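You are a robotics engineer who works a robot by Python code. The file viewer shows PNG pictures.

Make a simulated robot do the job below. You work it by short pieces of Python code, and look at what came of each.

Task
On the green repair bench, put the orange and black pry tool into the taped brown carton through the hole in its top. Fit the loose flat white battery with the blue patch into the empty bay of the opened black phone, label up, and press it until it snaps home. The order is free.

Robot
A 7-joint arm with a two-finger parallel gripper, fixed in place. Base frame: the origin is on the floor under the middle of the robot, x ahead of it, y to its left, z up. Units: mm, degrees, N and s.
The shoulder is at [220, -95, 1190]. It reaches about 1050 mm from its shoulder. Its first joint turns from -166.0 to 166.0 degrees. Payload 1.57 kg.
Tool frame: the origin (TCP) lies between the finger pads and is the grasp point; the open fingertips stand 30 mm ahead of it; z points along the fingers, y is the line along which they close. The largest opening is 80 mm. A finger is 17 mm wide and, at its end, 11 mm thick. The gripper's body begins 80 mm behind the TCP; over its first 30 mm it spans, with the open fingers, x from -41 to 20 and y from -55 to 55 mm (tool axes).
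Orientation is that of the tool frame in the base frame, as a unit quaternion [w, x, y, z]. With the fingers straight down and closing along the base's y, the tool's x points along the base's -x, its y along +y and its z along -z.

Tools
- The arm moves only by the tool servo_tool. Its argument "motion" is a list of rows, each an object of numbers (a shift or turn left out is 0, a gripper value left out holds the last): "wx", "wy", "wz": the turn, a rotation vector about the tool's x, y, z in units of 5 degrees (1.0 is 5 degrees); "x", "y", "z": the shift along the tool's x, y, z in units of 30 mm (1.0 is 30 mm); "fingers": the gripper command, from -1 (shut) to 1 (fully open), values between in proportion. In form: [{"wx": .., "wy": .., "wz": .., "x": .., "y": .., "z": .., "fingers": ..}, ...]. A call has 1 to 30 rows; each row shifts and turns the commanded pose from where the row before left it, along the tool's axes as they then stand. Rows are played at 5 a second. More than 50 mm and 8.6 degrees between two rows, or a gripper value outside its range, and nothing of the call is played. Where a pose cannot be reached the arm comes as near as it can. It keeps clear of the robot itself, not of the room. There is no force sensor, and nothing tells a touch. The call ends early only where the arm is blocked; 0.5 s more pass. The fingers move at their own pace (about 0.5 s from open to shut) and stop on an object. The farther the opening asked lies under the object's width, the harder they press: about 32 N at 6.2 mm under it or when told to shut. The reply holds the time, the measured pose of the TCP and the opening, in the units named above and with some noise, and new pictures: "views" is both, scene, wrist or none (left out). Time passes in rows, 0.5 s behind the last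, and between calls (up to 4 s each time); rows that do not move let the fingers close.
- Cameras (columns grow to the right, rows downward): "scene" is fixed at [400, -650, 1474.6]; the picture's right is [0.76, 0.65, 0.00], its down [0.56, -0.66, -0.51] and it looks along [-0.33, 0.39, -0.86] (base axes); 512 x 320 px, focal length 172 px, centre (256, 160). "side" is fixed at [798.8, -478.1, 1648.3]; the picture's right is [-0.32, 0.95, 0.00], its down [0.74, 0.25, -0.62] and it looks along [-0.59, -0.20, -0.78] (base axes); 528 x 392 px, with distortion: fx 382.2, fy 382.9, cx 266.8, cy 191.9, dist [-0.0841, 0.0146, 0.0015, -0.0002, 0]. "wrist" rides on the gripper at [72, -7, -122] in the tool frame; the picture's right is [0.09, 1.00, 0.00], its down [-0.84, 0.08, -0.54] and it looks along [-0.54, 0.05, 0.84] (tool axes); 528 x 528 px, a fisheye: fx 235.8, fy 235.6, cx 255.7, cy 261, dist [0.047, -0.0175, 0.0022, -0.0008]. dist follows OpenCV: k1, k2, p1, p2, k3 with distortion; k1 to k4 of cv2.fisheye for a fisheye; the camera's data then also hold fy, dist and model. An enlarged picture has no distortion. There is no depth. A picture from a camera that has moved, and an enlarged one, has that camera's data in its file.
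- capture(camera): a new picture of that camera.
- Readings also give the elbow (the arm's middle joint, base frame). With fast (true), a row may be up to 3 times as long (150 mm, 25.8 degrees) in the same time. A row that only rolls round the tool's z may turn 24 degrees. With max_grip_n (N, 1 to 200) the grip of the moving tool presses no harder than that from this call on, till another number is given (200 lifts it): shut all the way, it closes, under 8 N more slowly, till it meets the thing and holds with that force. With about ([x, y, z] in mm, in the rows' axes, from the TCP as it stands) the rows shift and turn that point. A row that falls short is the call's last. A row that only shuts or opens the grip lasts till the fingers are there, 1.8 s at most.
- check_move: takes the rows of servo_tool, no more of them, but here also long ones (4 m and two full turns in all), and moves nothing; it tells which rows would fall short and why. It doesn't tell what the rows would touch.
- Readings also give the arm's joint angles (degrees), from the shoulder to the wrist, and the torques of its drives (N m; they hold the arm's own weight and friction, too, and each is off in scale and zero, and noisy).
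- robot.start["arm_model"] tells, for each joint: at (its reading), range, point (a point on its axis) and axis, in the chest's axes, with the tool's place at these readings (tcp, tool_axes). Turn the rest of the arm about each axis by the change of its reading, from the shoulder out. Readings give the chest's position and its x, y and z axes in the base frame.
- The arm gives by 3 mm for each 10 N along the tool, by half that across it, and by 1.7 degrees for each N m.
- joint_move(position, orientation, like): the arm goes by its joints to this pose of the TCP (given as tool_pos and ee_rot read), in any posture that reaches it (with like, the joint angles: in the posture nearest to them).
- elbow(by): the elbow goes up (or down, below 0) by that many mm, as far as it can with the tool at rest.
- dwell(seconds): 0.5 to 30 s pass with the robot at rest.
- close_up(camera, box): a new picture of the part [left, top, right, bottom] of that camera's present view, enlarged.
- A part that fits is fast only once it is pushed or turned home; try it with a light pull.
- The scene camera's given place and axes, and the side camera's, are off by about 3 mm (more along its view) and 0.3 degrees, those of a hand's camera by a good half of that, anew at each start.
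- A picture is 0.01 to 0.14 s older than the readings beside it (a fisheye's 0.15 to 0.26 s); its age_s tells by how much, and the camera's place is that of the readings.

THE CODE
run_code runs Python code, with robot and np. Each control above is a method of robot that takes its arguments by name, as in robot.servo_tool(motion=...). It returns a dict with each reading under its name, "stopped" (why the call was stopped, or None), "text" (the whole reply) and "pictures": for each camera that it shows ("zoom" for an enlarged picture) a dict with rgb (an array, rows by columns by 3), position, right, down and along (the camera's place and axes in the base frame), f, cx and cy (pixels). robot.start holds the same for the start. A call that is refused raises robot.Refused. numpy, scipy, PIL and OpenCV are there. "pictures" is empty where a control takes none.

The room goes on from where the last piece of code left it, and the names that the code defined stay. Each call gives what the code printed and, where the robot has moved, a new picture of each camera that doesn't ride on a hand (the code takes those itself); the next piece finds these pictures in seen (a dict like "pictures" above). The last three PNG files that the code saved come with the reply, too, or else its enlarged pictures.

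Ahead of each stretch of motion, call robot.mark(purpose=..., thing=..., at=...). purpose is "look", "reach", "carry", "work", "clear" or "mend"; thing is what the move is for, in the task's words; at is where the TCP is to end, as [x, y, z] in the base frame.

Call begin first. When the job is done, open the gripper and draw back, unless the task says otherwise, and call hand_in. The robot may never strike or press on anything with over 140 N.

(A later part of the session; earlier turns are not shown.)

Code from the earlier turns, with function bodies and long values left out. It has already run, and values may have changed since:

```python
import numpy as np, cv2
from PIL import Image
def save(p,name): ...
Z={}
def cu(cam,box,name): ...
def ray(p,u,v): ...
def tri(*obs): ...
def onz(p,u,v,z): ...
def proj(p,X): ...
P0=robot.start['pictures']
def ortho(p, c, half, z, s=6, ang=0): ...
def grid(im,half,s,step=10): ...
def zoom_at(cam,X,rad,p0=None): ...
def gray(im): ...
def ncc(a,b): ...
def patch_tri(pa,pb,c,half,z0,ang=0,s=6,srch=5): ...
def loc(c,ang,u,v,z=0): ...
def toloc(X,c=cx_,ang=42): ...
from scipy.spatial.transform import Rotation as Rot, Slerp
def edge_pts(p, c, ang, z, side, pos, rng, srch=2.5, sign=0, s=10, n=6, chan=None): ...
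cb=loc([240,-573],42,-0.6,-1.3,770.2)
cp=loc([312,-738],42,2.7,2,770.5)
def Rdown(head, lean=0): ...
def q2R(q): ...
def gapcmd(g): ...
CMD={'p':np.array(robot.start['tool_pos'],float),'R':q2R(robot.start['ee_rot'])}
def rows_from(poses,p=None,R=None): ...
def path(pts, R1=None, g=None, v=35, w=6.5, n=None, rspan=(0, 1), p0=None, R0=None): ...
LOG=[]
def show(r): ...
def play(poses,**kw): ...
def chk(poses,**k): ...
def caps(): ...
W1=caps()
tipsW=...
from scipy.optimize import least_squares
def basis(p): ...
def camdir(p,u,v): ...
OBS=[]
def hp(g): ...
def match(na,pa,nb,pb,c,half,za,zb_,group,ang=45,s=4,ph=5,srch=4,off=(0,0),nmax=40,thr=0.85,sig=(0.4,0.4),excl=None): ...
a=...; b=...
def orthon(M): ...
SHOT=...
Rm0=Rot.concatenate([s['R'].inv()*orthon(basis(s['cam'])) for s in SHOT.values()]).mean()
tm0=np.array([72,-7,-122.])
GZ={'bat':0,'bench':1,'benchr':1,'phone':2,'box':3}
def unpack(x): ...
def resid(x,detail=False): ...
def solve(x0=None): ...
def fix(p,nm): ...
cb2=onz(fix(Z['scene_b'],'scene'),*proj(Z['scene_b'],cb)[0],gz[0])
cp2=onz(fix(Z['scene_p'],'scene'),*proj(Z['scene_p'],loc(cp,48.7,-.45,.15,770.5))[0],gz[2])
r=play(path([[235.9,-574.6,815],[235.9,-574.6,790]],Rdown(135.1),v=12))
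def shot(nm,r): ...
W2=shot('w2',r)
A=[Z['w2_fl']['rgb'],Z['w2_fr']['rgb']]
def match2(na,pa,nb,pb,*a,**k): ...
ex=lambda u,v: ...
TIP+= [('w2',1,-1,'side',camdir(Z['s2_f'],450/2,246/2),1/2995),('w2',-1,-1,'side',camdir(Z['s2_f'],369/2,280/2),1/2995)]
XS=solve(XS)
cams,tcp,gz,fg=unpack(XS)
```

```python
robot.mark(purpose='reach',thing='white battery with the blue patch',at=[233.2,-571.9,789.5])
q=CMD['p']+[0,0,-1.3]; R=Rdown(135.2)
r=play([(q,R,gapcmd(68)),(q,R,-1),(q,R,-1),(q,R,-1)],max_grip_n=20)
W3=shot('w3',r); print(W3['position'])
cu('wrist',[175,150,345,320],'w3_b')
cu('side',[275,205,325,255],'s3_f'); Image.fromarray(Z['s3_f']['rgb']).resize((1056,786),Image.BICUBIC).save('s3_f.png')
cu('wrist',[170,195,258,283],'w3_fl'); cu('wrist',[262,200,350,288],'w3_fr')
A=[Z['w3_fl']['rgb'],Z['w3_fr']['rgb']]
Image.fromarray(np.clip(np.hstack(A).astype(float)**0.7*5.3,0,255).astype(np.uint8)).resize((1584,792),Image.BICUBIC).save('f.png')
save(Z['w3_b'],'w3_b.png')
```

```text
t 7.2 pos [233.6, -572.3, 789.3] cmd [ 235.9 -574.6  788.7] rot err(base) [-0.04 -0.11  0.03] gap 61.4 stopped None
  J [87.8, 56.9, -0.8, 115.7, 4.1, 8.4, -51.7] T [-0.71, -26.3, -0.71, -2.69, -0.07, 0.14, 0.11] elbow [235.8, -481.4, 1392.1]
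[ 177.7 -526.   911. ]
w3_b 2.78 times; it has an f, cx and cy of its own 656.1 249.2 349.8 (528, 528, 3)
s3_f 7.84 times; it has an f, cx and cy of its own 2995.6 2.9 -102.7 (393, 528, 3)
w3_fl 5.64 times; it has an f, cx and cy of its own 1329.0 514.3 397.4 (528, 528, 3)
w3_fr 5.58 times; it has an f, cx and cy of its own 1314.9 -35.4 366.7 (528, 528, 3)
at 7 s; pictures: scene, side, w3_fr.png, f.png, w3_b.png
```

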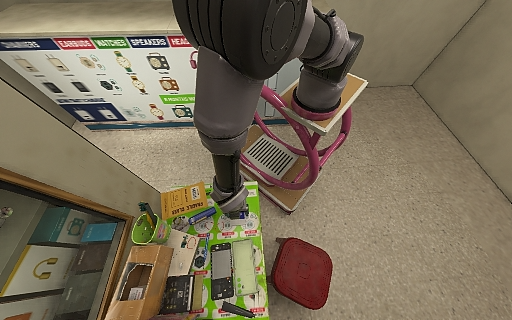

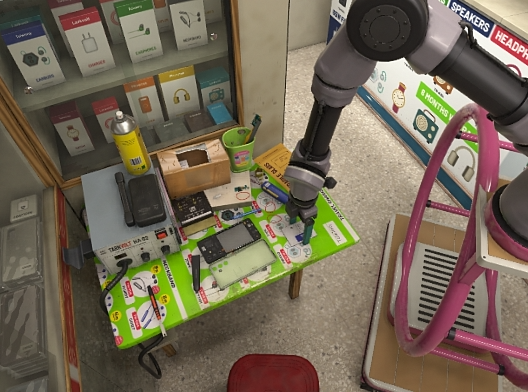

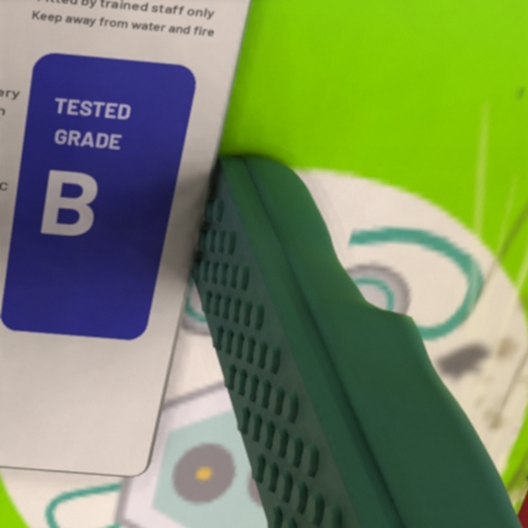

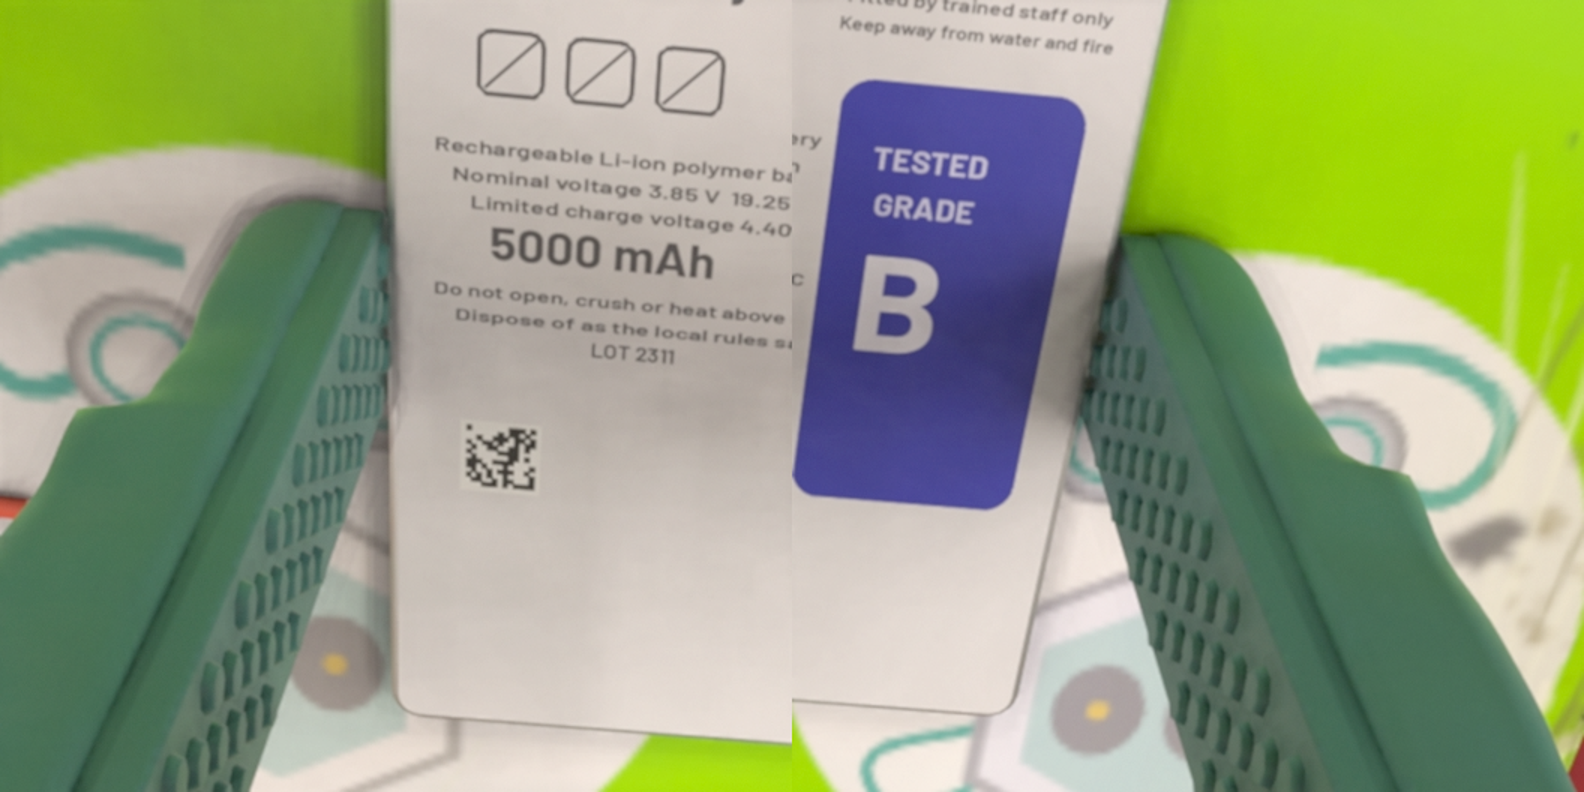

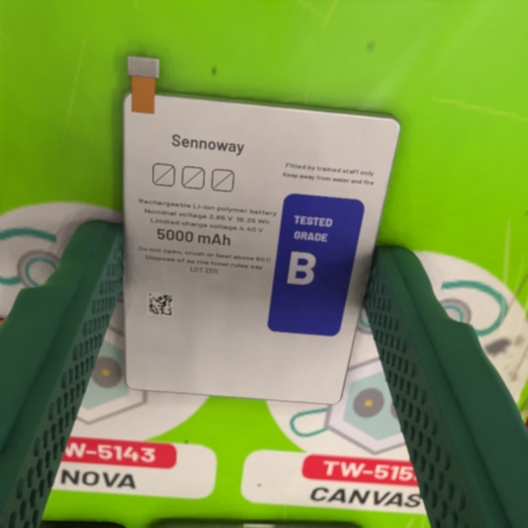

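```python
cp2=onz(fix(Z['scene_p'],'scene'),*proj(Z['scene_p'],loc(cp,48.7,-.45,.15,770.5))[0],gz[2]); print(cp2)
for nm in('side','scene'):
    p=fix(Z[nm+'_p'],nm); print(nm,np.array([edge_pts(p,cp2,49.05,gz[2],*a,sign=sg,srch=1.5) for a,sg in[(('u',32,(-20,35)),-1),(('v',-41.3,(-25,15)),1),(('v',41.3,(-25,25)),1 if nm=='side' else -1)]]).ravel())
robot.mark(purpose='carry',thing='white battery with the blue patch',at=[cp2[0],cp2[1],796])
off=np.array([2.6,-2.6,0]); a=CMD['p'].copy(); b=np.array([cp2[0],cp2[1],806])+off
r=play(path([a+[0,0,60],b+[0,0,45],b],Rdown(139.05),v=22,rspan=(0.1,0.85)))
W4=shot('w4',r); print(W4['position']); save(W4,'w4.png')
cu('wrist',[175,140,345,310],'w4_b')
Z['s4']=zoom_at('side',[cp2[0]+5,cp2[1],775],70); Image.fromarray(Z['s4']['rgb']).resize((1056,786),Image.BICUBIC).save('s4.png')
```

```text
Traceback (most recent call last):
  File "code20", line 2, in <module>
    cp2=onz(fix(Z['scene_p'],'scene'),*proj(Z['scene_p'],loc(cp,48.7,-.45,.15,770.5))[0],gz[2]); print(cp2)
            ~~~^^^^^^^^^^^^^^^^^^^^^^
  File "code16", line 48, in fix
    c=unpack(XS)[0][nm]; q=dict(p); M=c[1].as_matrix(); q.update(position=c[0],right=M[:,0],down=M[:,1],along=M[:,2]); return q
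      ~~~~~~^^^^
  File "code16", line 19, in unpack
    d=x[25+6*i:31+6*i]; Rt=orthon(basis(s['cam']))*Rm0.inv(); pt=s['cam']['position']-Rt.apply(tm0)+d[:3]; Rt=Rot.from_rotvec(np.radians(d[3:]))*Rt
                                                                 ~~~~~~~~~~~~~~~~~~~~~~~~~~~~~~~~~~^~~~~~
ValueError: operands could not be broadcast together with shapes (3,) (0,)
at 7 s; pictures: none, as the robot has not moved
```

```python
def shot(nm,r):
    global XS
    W=caps(); SHOT[nm]=dict(cam=W,pos=np.array(r['tool_pos']),R=q2R(r['ee_rot']),gap=r['finger_gap']); XS=np.r_[XS,np.zeros(25+6*len(SHOT)-len(XS))]; return W
XS=np.r_[XS,np.zeros(25+6*len(SHOT)-len(XS))]
cp2=onz(fix(Z['scene_p'],'scene'),*proj(Z['scene_p'],loc(cp,48.7,-.45,.15,770.5))[0],gz[2]); print(cp2)
for nm in('side','scene'):
    p=fix(Z[nm+'_p'],nm); print(nm,np.array([edge_pts(p,cp2,49.05,gz[2],*a,sign=sg,srch=1.5) for a,sg in[(('u',32,(-20,35)),-1),(('v',-41.3,(-25,15)),1),(('v',41.3,(-25,25)),1 if nm=='side' else -1)]]).ravel())
robot.mark(purpose='carry',thing='white battery with the blue patch',at=[float(cp2[0]),float(cp2[1]),796])
off=np.array([2.6,-2.6,0]); a=CMD['p'].copy(); b=np.array([cp2[0],cp2[1],806])+off
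r=play(path([a+[0,0,60],b+[0,0,45],b],Rdown(139.05),v=22,rspan=(0.1,0.85)))
W4=shot('w4',r); print(W4['position']); save(W4,'w4.png')
cu('wrist',[175,140,345,310],'w4_b')
Z['s4']=zoom_at('side',[cp2[0]+5,cp2[1],775],70); Image.fromarray(Z['s4']['rgb']).resize((1056,786),Image.BICUBIC).save('s4.png')
```

```text
[ 307.34 -732.82  764.27]
side [ 32.03  49.14   0.03 -41.6   49.05   0.    41.57  49.21   0.03]
scene [ 32.15  49.19   0.03 -41.42  49.25   0.03  41.13  49.21   0.03]
t 10.2 pos [308.1, -732.7, 806.0] cmd [ 309.94 -735.42  806.  ] rot err(base) [ 0.19  0.17 -0.27] gap 19.3 stopped None
  J [79.9, 64.2, -3.4, 84.8, -3.6, 36.0, -54.2] T [-0.88, -32.97, -1.99, -6.02, 0.1, -0.03, 0.03] elbow [287.7, -497.1, 1342.8]
[ 248.8 -688.8  926.9]
w4_b 2.74 times; it has an f, cx and cy of its own 646.2 249.3 381.6 (528, 528, 3)
at 11 s; pictures: scene, side, w4.png, w4_b.png, s4.png
```

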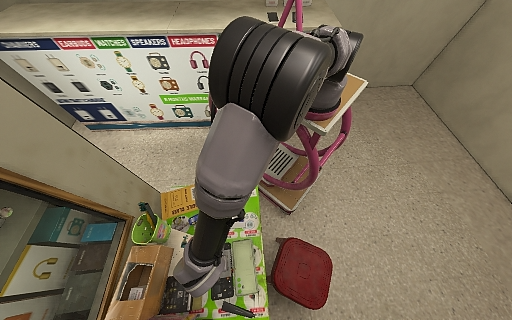

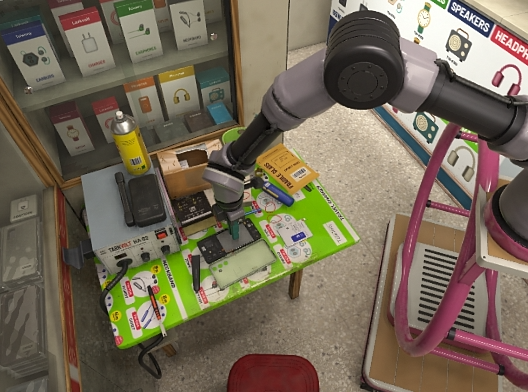

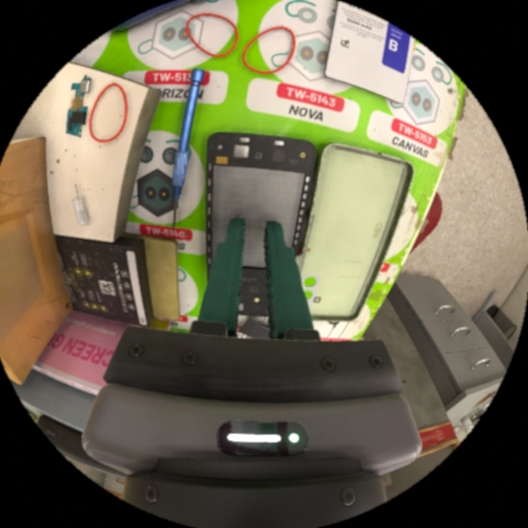

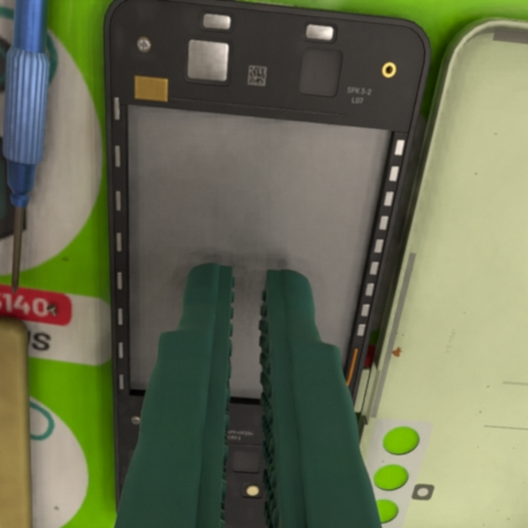

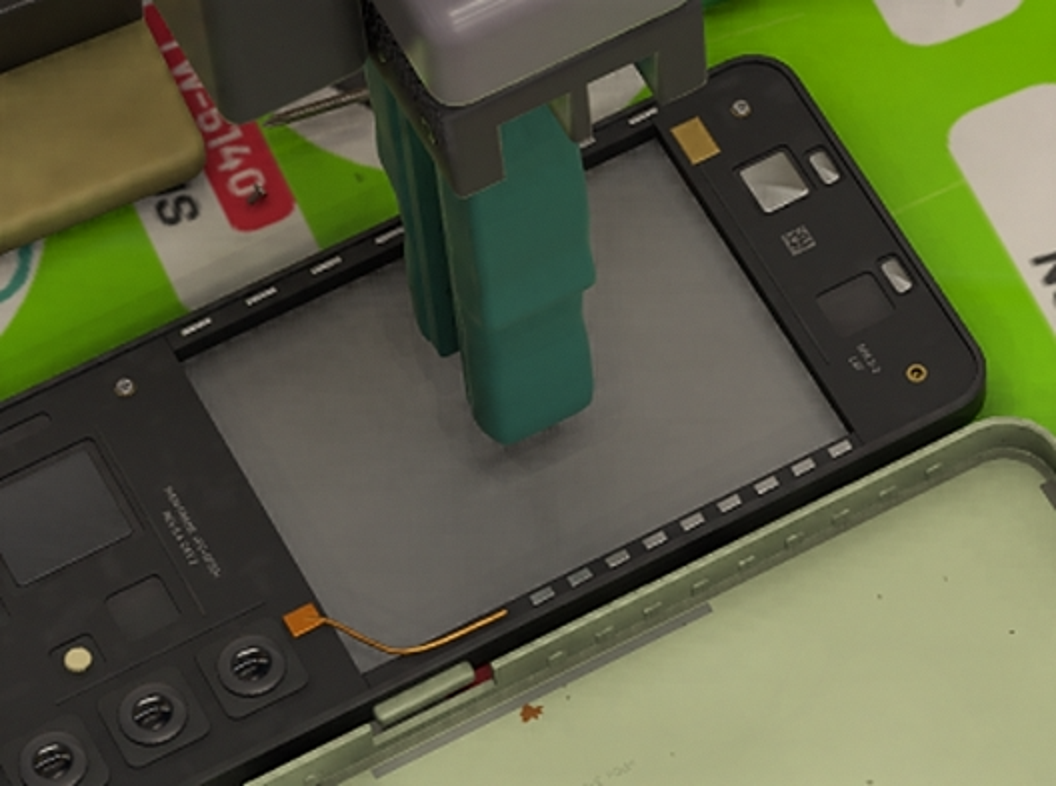

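```python
XS=solve(XS)
print('w3 battery',[patch_tri(fix(Z['s3_f'],'side'),fix(Z['w3_b'],'w3'),loc(cb2,45,u,v),4,762.7,45) for u,v in((-21,-12),(8,-16))],'bench',patch_tri(fix(Z['s3_f'],'side'),fix(Z['w3_b'],'w3'),loc(cb2,45,43,-42),4,758.6,45))
print('w2 battery',[patch_tri(fix(Z['s2_f'],'side'),fix(Z['w2_b'],'w2'),loc(cb2,45,u,v),4,762.7,45) for u,v in((-21,-12),(8,-16))],'bench',patch_tri(fix(Z['s2_f'],'side'),fix(Z['w2_b'],'w2'),loc(cb2,45,43,-42),4,758.6,45))
Image.fromarray(np.hstack([Z['s2_f']['rgb'][60:393,100:420],Z['s3_f']['rgb'][60:393,100:420]])).resize((1600,832),Image.BICUBIC).save('s3_f.png')
Z['side_b2']=zoom_at('side',loc(cb,45,0,-20,769),70); Z['scene_b2']=zoom_at('scene',loc(cb,45,0,-20,769),70)
Z['w4_bat']=robot.close_up(camera='wrist',box=[305,0,435,130])['pictures']['zoom']
c=loc(cb2,45,0,-20)
Image.fromarray(np.hstack([grid(ortho(fix(Z[k],nm),c,65,762.5,4,45),65,4) for k,nm in(('side_b2','side'),('scene_b2','scene'),('w4_bat','w4'))])).save('ob.png')
```

```text
side [-1.98  3.92 -1.99  0.07 -0.06 -0.24] scene [-3.04  2.2  -5.79  0.18 -0.36 -0.38] mount [ 0.21  0.42 -0.19 -0.25  0.22 -0.28] 
z [762.49 758.33 764.27 885.39] [0.83 0.83 0.91 1.92] fing [ 7.88  0.71 29.76] 
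shots [[-0.07 -1.82  1.4  -0.    0.   -0.  ]
 [ 1.4  -1.79 -0.76  0.13 -0.02 -0.19]
 [-0.59 -0.06  1.72 -0.03 -0.23 -0.  ]
 [-0.23 -0.13  0.01  0.    0.    0.  ]
 [ 0.37 -0.76  0.54  0.    0.    0.  ]]
bat 92 [0.18 0.16]; bench 11 [0.13 0.12]; benchr 197 [0.44 0.32]; box 4 [0.02 0.11]; floor 12 [0.1  0.09]; phone 17 [0.1  0.09]; 
tips [ 0.28 -0.51 -0.83  2.27 -0.08  0.37  0.14 -1.96 -1.34  2.36 -0.32  1.72
  0.7   0.37 -0.13  0.35  0.28 -0.51 -0.83  2.27 -0.08  0.37  0.14 -1.96
  1.26 -0.68  2.72 -1.72]
w3 battery [(array([ 227.32, -595.31,  762.83]), [0.3, 0.3], 0.94), (array([ 250.56, -577.59,  762.74]), [0.4, 0.4], 0.99)] bench (array([ 293.71, -571.76,  758.99]), [0.2, 0.2], 0.92)
w2 battery [(array([ 226.95, -595.62,  762.47]), [0.0, 0.0], 0.93), (array([ 250.25, -577.9 ,  762.38]), [0.1, 0.1], 0.99)] bench (array([ 293.3 , -571.64,  758.18]), [0.0, 0.0], 1.0)
at 11 s; pictures: s3_f.png, ob.png
```

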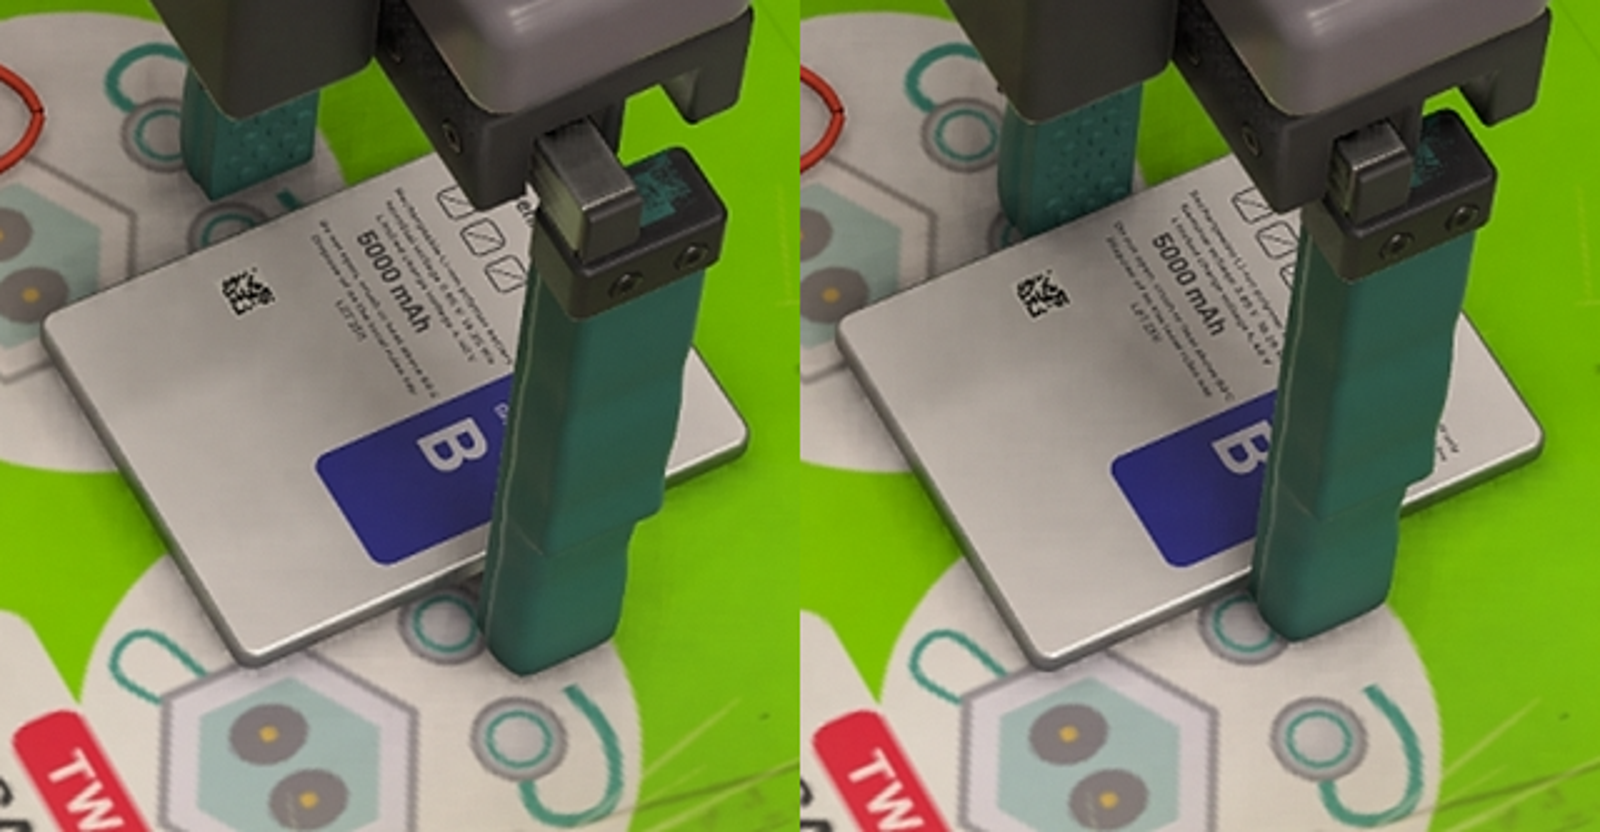

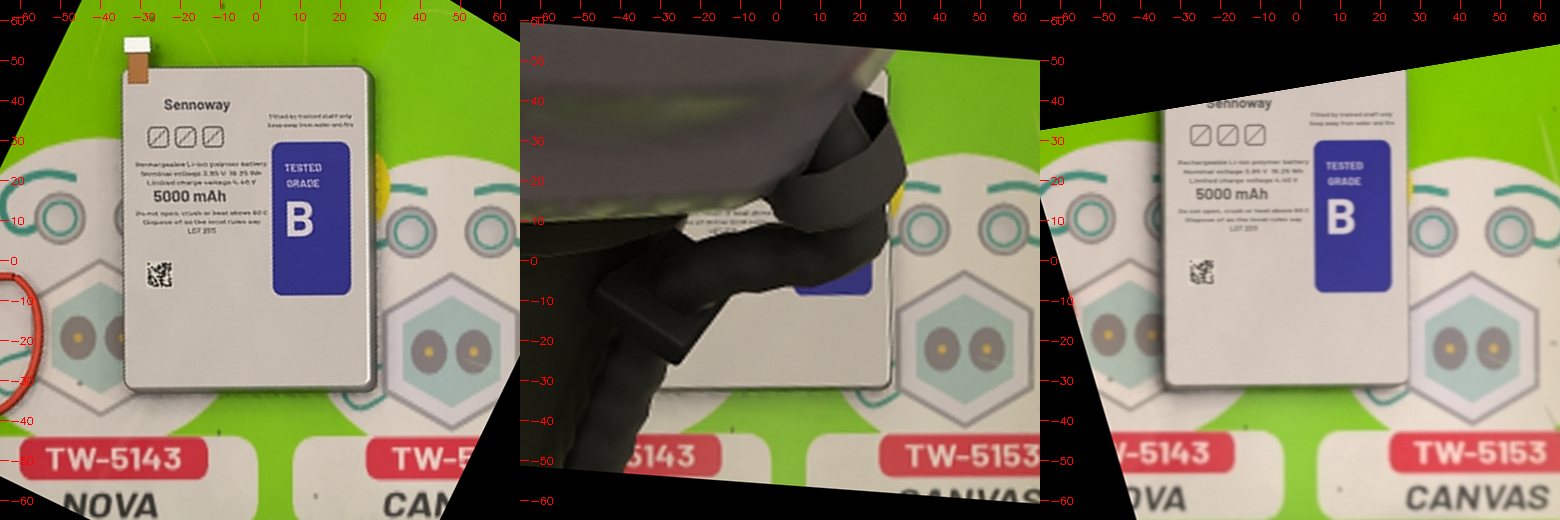

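```python
exb=lambda u,v:abs(u)<36 and abs(v)<50
print(match2('w2',Z['w2_b'],'w3',Z['w3_b'],cb2,(80,80),758.3,758.3,'benchr',45,ph=4,thr=.95,excl=lambda u,v:exb(u,v) or (abs(u)>28 and -75<v<12 and abs(u)<52-0.6*v)),
 match2('side',Z['s3_f'],'w3',Z['w3_b'],cb2,(35,42),762.5,762.5,'bat',45,excl=ex,thr=.9),
 match2('side',Z['s3_f'],'w3',Z['w3_b'],cb2,(80,80),758.3,758.3,'benchr',45,ph=4,thr=.93,excl=exb))
Z['w4_w']=robot.close_up(camera='wrist',box=[130,10,420,300])['pictures']['zoom']
exp_=lambda u,v:abs(u)>30 or -45<v<43 or v>60 or v<-92 or (u>15 and v<-40)
for nm,k in(('side','side_c'),('scene','scene_c'),('side','s4')):
    print(match2(nm,Z[k],'w4',Z['w4_b'],cp2,(45,115),764.3,764.3,'phone',49,ph=3,srch=3,excl=exp_,thr=.8),end=' ')
for nm,k in(('side','side_b'),('scene','scene_b'),('side','side_b2'),('side','side_c'),('scene','scene_c')):
    print(match2(nm,Z[k],'w4',Z['w4_w'],loc(cp2,45,20,70),(110,110),758.3,758.3,'benchr',45,ph=5,srch=3,thr=.93,nmax=15,excl=lambda u,v:(v<8 and u>-65) or v>50 or u<-70),end=' ')
XS=solve(XS); cams,tcp,gz,fg=unpack(XS)
for k in tcp: print(k,tcp[k][0],'tip over bench',tcp[k][0][2]-fg[2]-gz[1],np.degrees((tcp[k][1]*Rdown(135).inv()).as_rotvec()))
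zt=tcp['w3'][0][2]-fg[2]
a=onz(fix(Z['w3_fl'],'w3'),385/1.5,211/1.5,zt); b=onz(fix(Z['w3_fr'],'w3'),(1120-792)/1.5,236/1.5,zt); print('gap w3',np.linalg.norm(a-b))
zt=tcp['w2'][0][2]-fg[2]
a=onz(fix(tipsW[0][0],'w2'),*tipsW[0][1:],zt); b=onz(fix(tipsW[2][0],'w2'),*tipsW[2][1:],zt); print('gap w2',np.linalg.norm(a-b))
cu('wrist',[215,200,295,280],'w4_f'); Image.fromarray(np.clip(Z['w4_f']['rgb'].astype(float)**0.7*5.6,0,255).astype(np.uint8)).resize((1056,1056),Image.BICUBIC).save('f.png')
```

```text
7 7 13
13 12 14 2 0 9 6 1 side [-2.26  3.94 -2.87  0.08 -0.04 -0.26] scene [-2.84  2.46 -6.42  0.21 -0.38 -0.39] mount [-0.13  0.25 -0.3  -0.14  0.29 -0.26] 
z [762.6  758.46 764.71 885.44] [0.76 0.77 0.79 1.9 ] fing [ 7.88  0.7  29.76] 
shots [[ 0.03 -1.77  1.24 -0.    0.    0.  ]
 [ 1.41 -1.41 -0.74  0.04 -0.06 -0.19]
 [-0.61  0.34  1.84 -0.09 -0.28 -0.01]
 [-0.62 -0.26 -0.27  0.19  0.11  0.04]
 [ 0.66 -1.48  0.86  0.03  0.02 -0.03]]
bat 99 [0.18 0.16]; bench 11 [0.14 0.14]; benchr 235 [0.41 0.29]; box 4 [0.01 0.06]; floor 12 [0.07 0.08]; phone 56 [0.35 0.12]; 
tips [ 0.35 -0.53 -0.86  2.28 -0.09  0.36  0.16 -1.98 -1.46  2.42 -0.44  1.72
  0.67  0.2  -0.12  0.22  0.35 -0.53 -0.86  2.28 -0.09  0.36  0.16 -1.98
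  1.23 -0.72  2.69 -1.81]
w0 [  16.92 -451.05 1184.83] tip over bench 396.6063350456752 [ 0.16  0.04 45.03]
w1 [ 238.36 -572.07  833.84] tip over bench 45.613267520978866 [-0.02  0.11 -0.25]
w2 [ 233.17 -571.45  791.23] tip over bench 3.0005161698259144 [-0.24 -0.14 -0.12]
w3 [ 233.54 -572.24  789.01] tip over bench 0.785850617262895 [ 0.08 -0.1   0.24]
w4 [ 307.86 -732.32  805.53] tip over bench 17.307497795530367 [0.07 0.22 3.82]
gap w3 63.22396988993576
gap w2 76.42039900544574
w4_f 6.42 times; it has an f, cx and cy of its own 1512.8 268.3 403.8 (528, 528, 3)
at 11 s; pictures: w4_f.png, f.png
```

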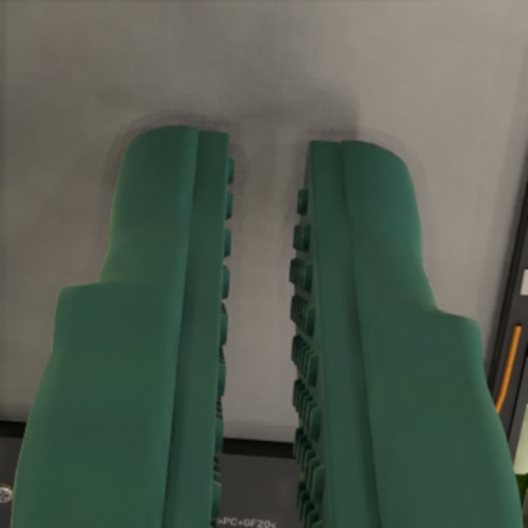

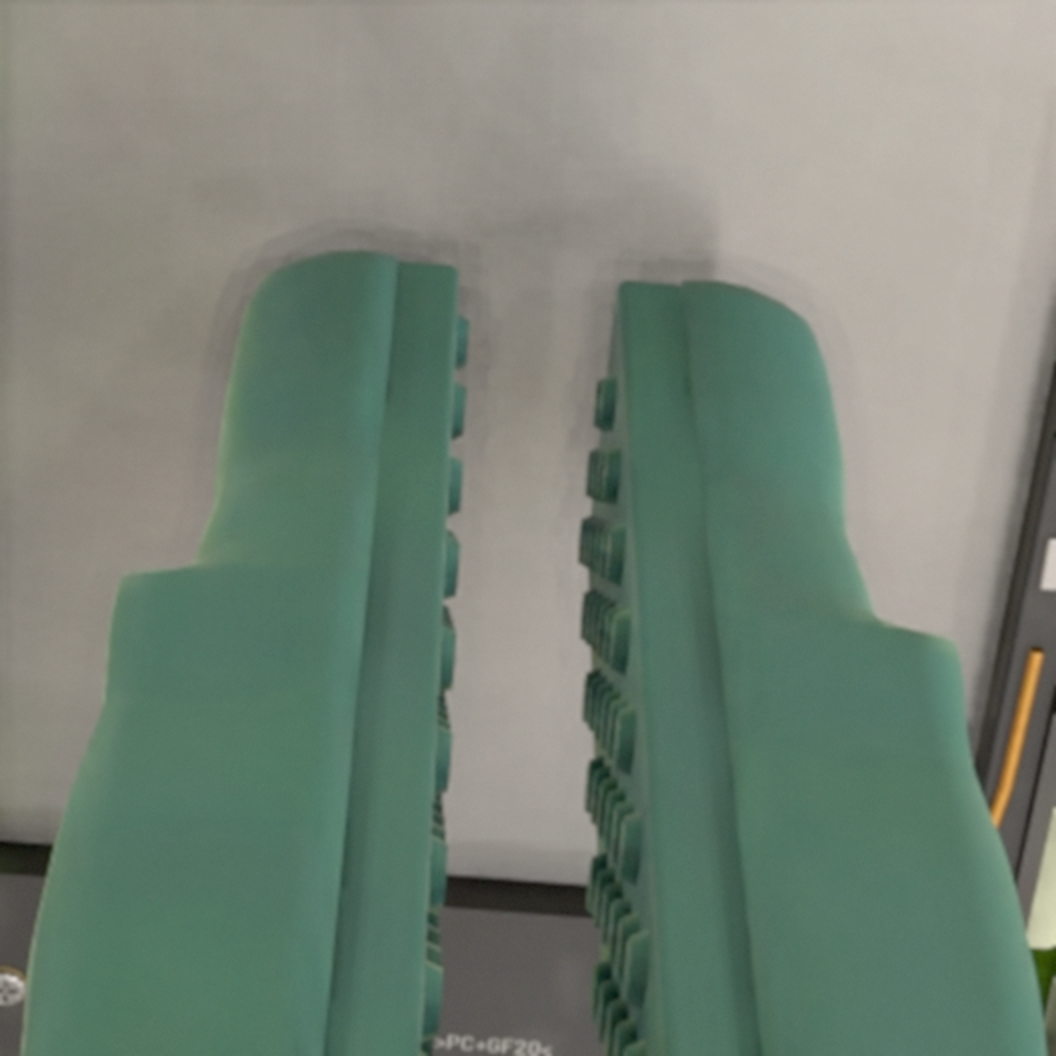

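```python
c=loc(cb2,45,-3.7,-11.4,gz[0])
E=np.array([edge_pts(fix(Z['side_b2'],'side'),c,45.1,gz[0],*a,sign=sg,srch=1.8) for a,sg in[(('u',-30.5,(-35,30)),1),(('u',30.5,(-35,-5)),-1),(('v',-39.7,(-25,25)),1),(('v',39.7,(-20,25)),-1)]]); print(E)
cb3=loc(c,45.1,(E[0,0]+E[1,0])/2,(E[2,0]+E[3,0])/2,gz[0]); hb=float(np.median(E[:,1])); print(cb3,hb)
robot.mark(purpose='mend',thing='white battery with the blue patch',at=[float(cb3[0]),float(cb3[1]),788])
off=np.array([2.4,-2.5,0]); a=CMD['p'].copy(); b=np.array([cb3[0],cb3[1],787.2])+off; R=Rdown(90+hb)
P=path([a+[0,0,30],b+[0,0,60],b+[0,0,12]],R,g=gapcmd(72),v=24,rspan=(0,0.8))
P+=[(b+[0,0,5],R,None),(b+[0,0,1],R,None),(b,R,None)]
r=play(P,max_grip_n=10)
W5=shot('w5',r); cu('wrist',[175,150,345,320],'w5_b')
cu('side',[272,205,322,255],'s5_f'); Image.fromarray(Z['s5_f']['rgb']).resize((1056,786),Image.BICUBIC).save('s5_f.png')
```

```text
[[-30.11  45.43   0.04]
 [ 31.03  45.53   0.03]
 [-39.8   45.41   0.02]
 [ 39.75  45.41   0.03]]
[ 239.23 -582.67  762.6 ] 45.42
t 13.6 pos [239.4, -584.0, 790.2] cmd [ 241.63 -585.17  787.2 ] rot err(base) [ 0.11 -0.04  0.06] gap 71.9 stopped None
  J [87.0, 57.3, -0.9, 113.7, 2.6, 10.3, -50.7] T [-1.04, -23.62, -1.52, -3.14, -0.02, -0.26, 0.04] elbow [240.2, -481.2, 1391.2]
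w5_b 2.78 times; it has an f, cx and cy of its own 656.1 249.2 349.8 (528, 528, 3)
s5_f 7.84 times; it has an f, cx and cy of its own 2995.6 26.1 -102.7 (393, 528, 3)
at 14 s; pictures: scene, side, w5_b.png, s5_f.png
```

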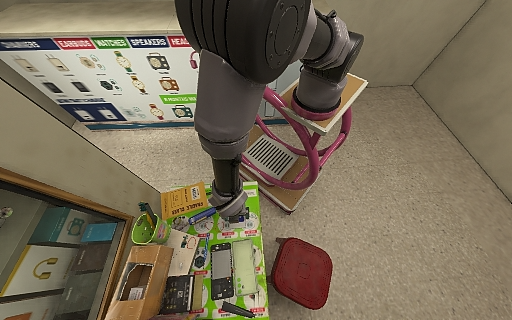

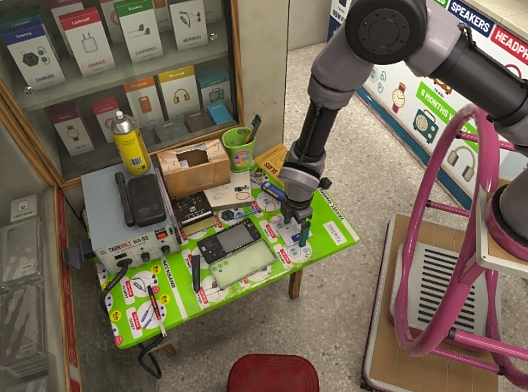

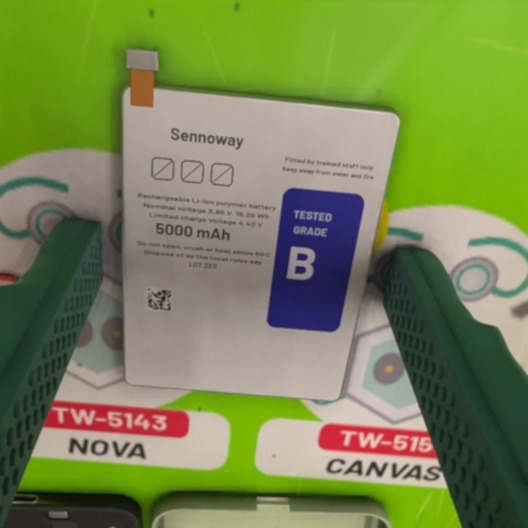

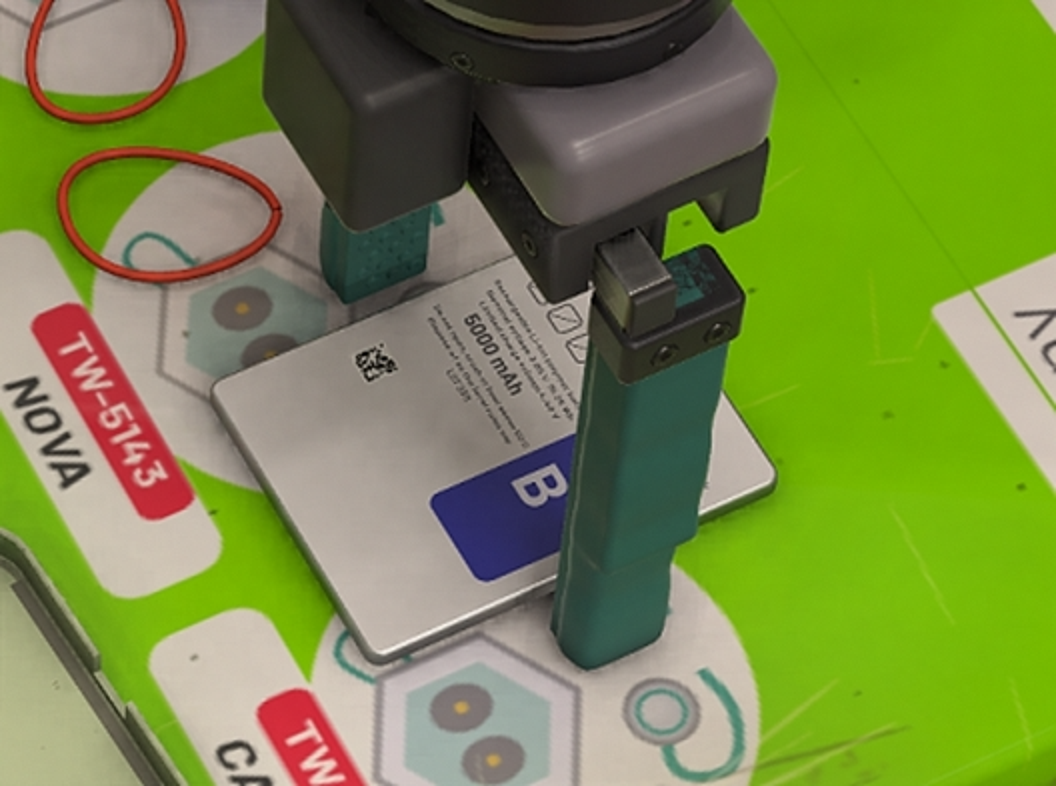

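```python
print(W5['position'])
a=tri((fix(Z['w5_b'],'w5'),99,223),(fix(Z['s5_f'],'side'),425/2,270/2)); print(a,patch_tri(fix(Z['s5_f'],'side'),fix(Z['w5_b'],'w5'),loc(cb3,45,-21,-12),4,762.7,45))
robot.mark(purpose='mend',thing='white battery with the blue patch',at=[float(cb3[0]),float(cb3[1]),789.6])
q=CMD['p']+[0,0,1.7]; R=CMD['R']
r=play([(q,R,-1)]+[(q,R,-1)]*7,max_grip_n=10)
W6=shot('w6',r); print(W6['position']); cu('wrist',[175,150,345,320],'w6_b')
cu('side',[272,205,322,255],'s6_f')
cu('wrist',[170,195,258,283],'w6_fl'); cu('wrist',[262,200,350,288],'w6_fr')
Image.fromarray(Z['s6_f']['rgb']).resize((1056,786),Image.BICUBIC).save('s6_f.png')
A=[Z['w6_fl']['rgb'],Z['w6_fr']['rgb']]
Image.fromarray(np.clip(np.hstack(A).astype(float)**0.7*5.3,0,255).astype(np.uint8)).resize((1584,792),Image.BICUBIC).save('f.png')
save(Z['w6_b'],'w6_b.png')
```

```text
[ 184.5 -537.5  909.1]
(array([ 209.1 , -603.72,  759.61]), [0.4, 0.4]) (array([ 233.  , -605.39,  762.37]), [0.7, 0.7], 0.93)
t 15.3 pos [239.2, -584.0, 790.2] cmd [ 241.63 -585.17  788.9 ] rot err(base) [0.04 0.11 0.27] gap 61.6 stopped None
  J [86.9, 57.3, -0.9, 113.7, 2.5, 10.4, -50.7] T [-0.71, -26.19, -1.12, -2.36, 0.03, -0.17, 0.09] elbow [240.2, -481.2, 1391.2]
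[ 184.3 -537.6  909.2]
w6_b 2.78 times; it has an f, cx and cy of its own 656.1 249.2 349.8 (528, 528, 3)
s6_f 7.84 times; it has an f, cx and cy of its own 2995.6 26.1 -102.7 (393, 528, 3)
w6_fl 5.64 times; it has an f, cx and cy of its own 1329.0 514.3 397.4 (528, 528, 3)
w6_fr 5.58 times; it has an f, cx and cy of its own 1314.9 -35.4 366.7 (528, 528, 3)
at 15 s; pictures: scene, side, s6_f.png, f.png, w6_b.png
```

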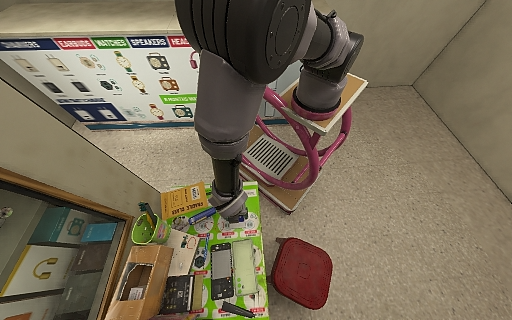

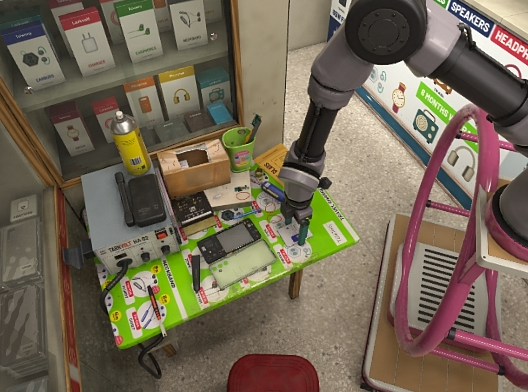

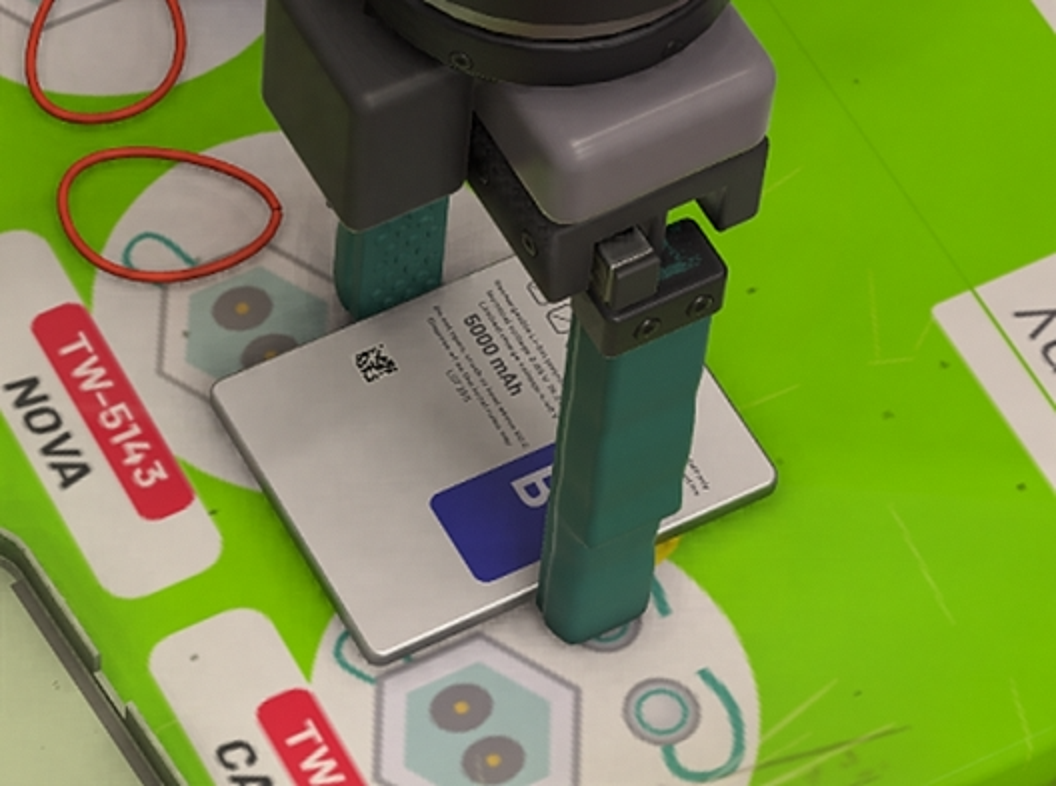

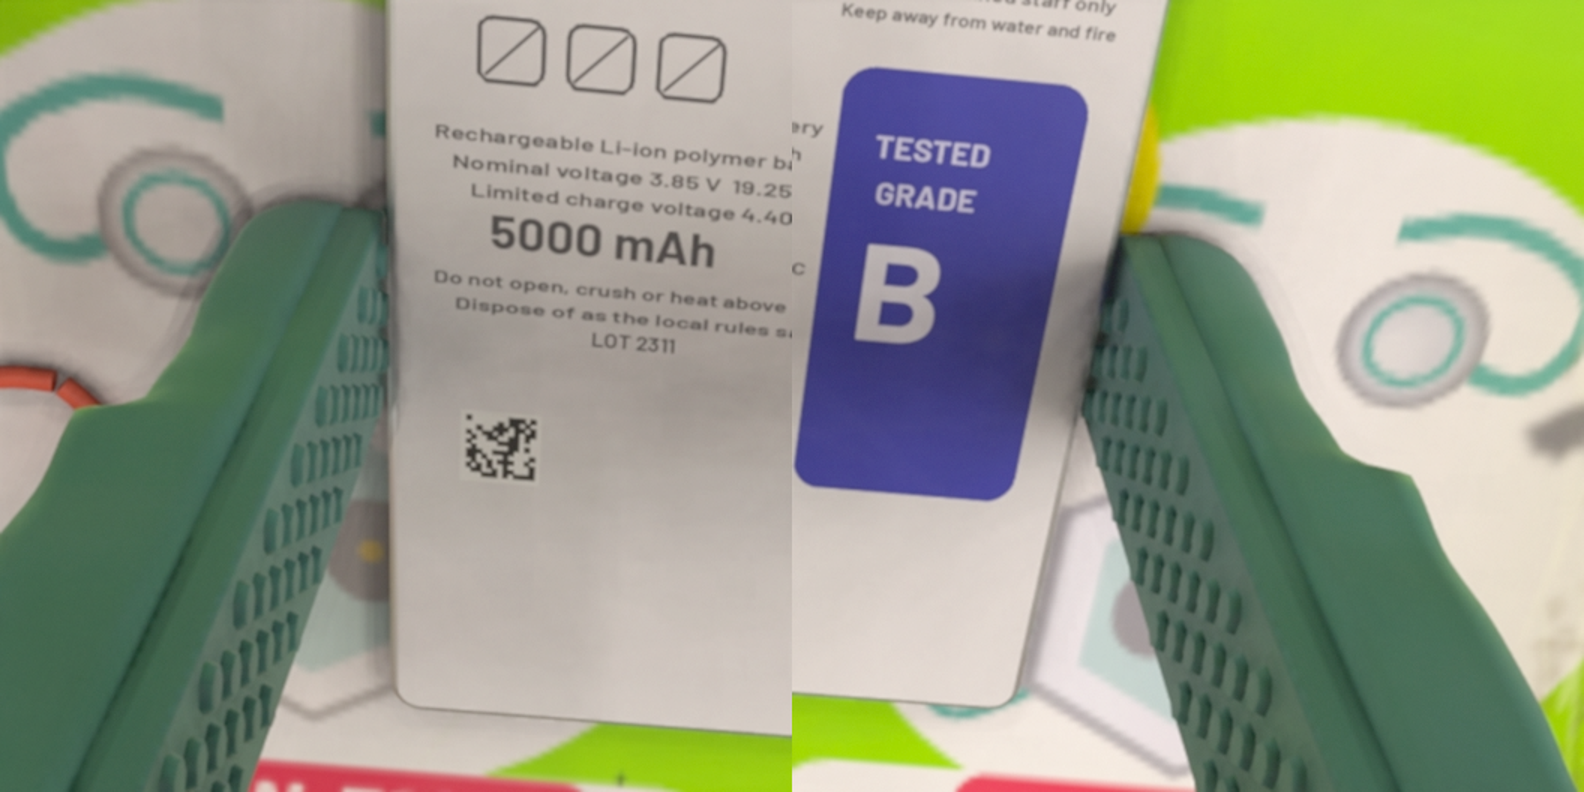

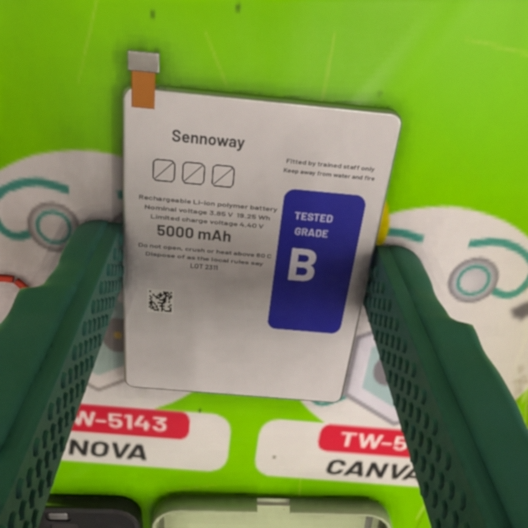

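```python
def inhand(pref,pnew,label=''):
    # battery pose change in the wrist camera: homography-free PnP on label features
    A=gray(pref['rgb']);B=gray(pnew['rgb'])
    m=np.zeros(A.shape,np.uint8); cv2.fillPoly(m,[np.array([[135,100],[385,125],[335,380],[135,375]])],255)
    c=cv2.goodFeaturesToTrack(A,150,0.02,6,mask=m); c2,st,er=cv2.calcOpticalFlowPyrLK(pref['rgb'][...,1].copy(),pnew['rgb'][...,1].copy(),c,None,winSize=(21,21),maxLevel=3)
    ok=st[:,0]>0; c=c[ok,0];c2=c2[ok,0]
    Mc=(Rm0*Rot.from_rotvec(np.radians(XS[15:18]))).as_matrix(); o=tm0+XS[12:15]
    d=np.c_[(c[:,0]-pref['cx'])/pref['f'],(c[:,1]-pref['cy'])/pref['f'],np.ones(len(c))]@Mc.T; X=o+d*((26.3-o[2])/d[:,2])[:,None]
    def f(x):
        Y=Rot.from_rotvec(np.radians(x[3:])).apply(X-[0,0,26.3])+[0,0,26.3]+x[:3]; v=(Y-o)@Mc
        return np.r_[v[:,0]/v[:,2]*pnew['f']+pnew['cx']-c2[:,0],v[:,1]/v[:,2]*pnew['f']+pnew['cy']-c2[:,1]]
    s=least_squares(f,np.zeros(6),loss='soft_l1',f_scale=0.3); print(label,'shift(tool)',s.x[:3],'turn',s.x[3:],'n',len(c),'res',np.median(np.abs(s.fun)).round(2)); return s.x
inhand(Z['w6_b'],Z['w3_b'],'first grip vs now')
robot.mark(purpose='carry',thing='white battery with the blue patch',at=[float(cb3[0]),float(cb3[1]),797])
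q=CMD['p'].copy(); R=CMD['R']
r=play([(q+[0,0,1.5],R,None),(q+[0,0,4.5],R,None),(q+[0,0,8],R,None)])
cu('wrist',[175,150,345,320],'w7_b'); inhand(Z['w6_b'],Z['w7_b'],'lifted')
cu('side',[272,205,322,255],'s7_f')
```

```text
first grip vs now shift(tool) [-1.01  0.01  0.07] turn [-0.07  0.17 -0.04] n 150 res 0.03
t 16.3 pos [238.7, -583.6, 795.6] cmd [ 241.63 -585.17  796.9 ] rot err(base) [0.15 0.06 0.27] gap 61.6 stopped None
  J [86.9, 56.2, -1.0, 114.4, 2.4, 10.9, -50.8] T [-1.19, -28.38, -1.56, -2.83, 0.0, 0.1, 0.11] elbow [239.3, -480.3, 1395.5]
w7_b 2.78 times; it has an f, cx and cy of its own 656.1 249.2 349.8 (528, 528, 3)
lifted shift(tool) [-0.02 -0.    0.01] turn [-0.23 -0.11 -0.12] n 150 res 0.17
s7_f 7.84 times; it has an f, cx and cy of its own 2995.6 26.1 -102.7 (393, 528, 3)
at 16 s; pictures: scene, side, w7_b.png, s7_f.png
```

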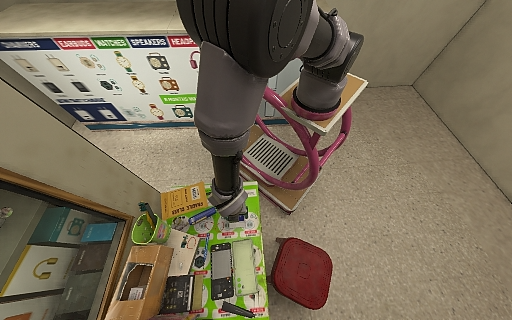

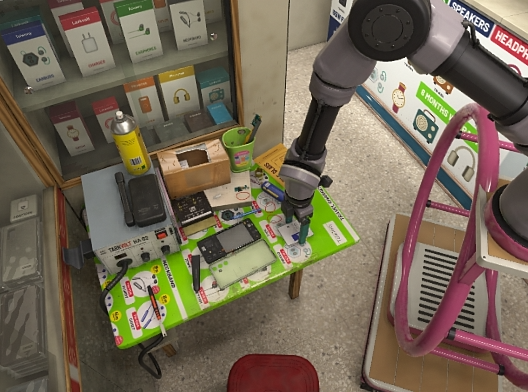

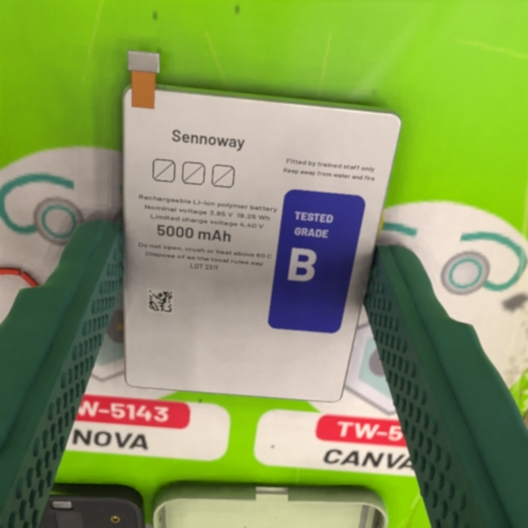

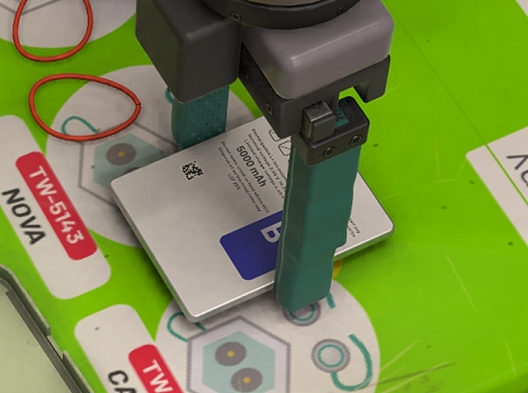

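```python
cams,tcp,gz,fg=unpack(XS)
BE=[(('u',-30.6,(-35,-12)),0),(('u',30.6,(-35,-12)),0),(('v',-39.7,(-25,25)),0),(('v',39.7,(-20,25)),0)]
def astool(p,tp,tR):  # picture with the camera put on a given tool pose
    q=dict(p); M=(tR*Rm0*Rot.from_rotvec(np.radians(XS[15:18]))).as_matrix(); q.update(position=tp+tR.apply(tm0+XS[12:15]),right=M[:,0],down=M[:,1],along=M[:,2]); return q
zin=tcp['w3'][0][2]-gz[0]; print('top of battery ahead of TCP',zin)
# battery as it would look on the w4 pose
tp,tR=tcp['w4']; pb=astool(Z['w7_b'],tp,tR); zt=tp[2]-zin
pp=fix(Z['w4_b'],'w4')
cp2=onz(fix(Z['scene_p'],'scene'),*proj(Z['scene_p'],loc(cp,48.7,-.45,.15,770.5))[0],gz[2]); print(cp2,tp)
A=ortho(pb,cp2,(42,50),zt,9,49.15); B=ortho(pp,cp2,(42,50),gz[2],9,49.15)
Image.fromarray(np.hstack([grid(A,(42,50),9,5),grid(np.clip(B.astype(float)**0.7*5.4,0,255).astype(np.uint8),(42,50),9,5)])).save('o.png')
print(np.array([edge_pts(pb,cp2,49.15,zt,*a,sign=sg,srch=2) for a,sg in [(('u',-30.6,(12,36)),1),(('u',30.6,(12,36)),-1),(('v',-39.7,(-25,25)),1),(('v',39.7,(-20,25)),-1)]]))
print(np.array([edge_pts(pp,cp2,49.15,gz[2],*a,sign=sg,srch=1.5) for a,sg in [(('u',-32,(-35,36)),1),(('u',32,(-15,36)),1),(('v',41.3,(-20,25)),-1),(('v',-41.3,(-31,-27)),-1)]]))
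```

```text
top of battery ahead of TCP 26.413781808915132
[ 307.4  -732.23  764.71] [ 307.86 -732.32  805.53]
[[-30.67  48.45   0.03]
 [ 30.16  48.25   0.03]
 [-39.15  48.89   0.04]
 [ 40.09  49.04   0.03]]
[[-31.98  49.22   0.03]
 [ 32.9   49.15   0.  ]
 [ 41.33  49.32   0.03]
 [-35.01  61.67   0.29]]
at 16 s; pictures: o.png
```

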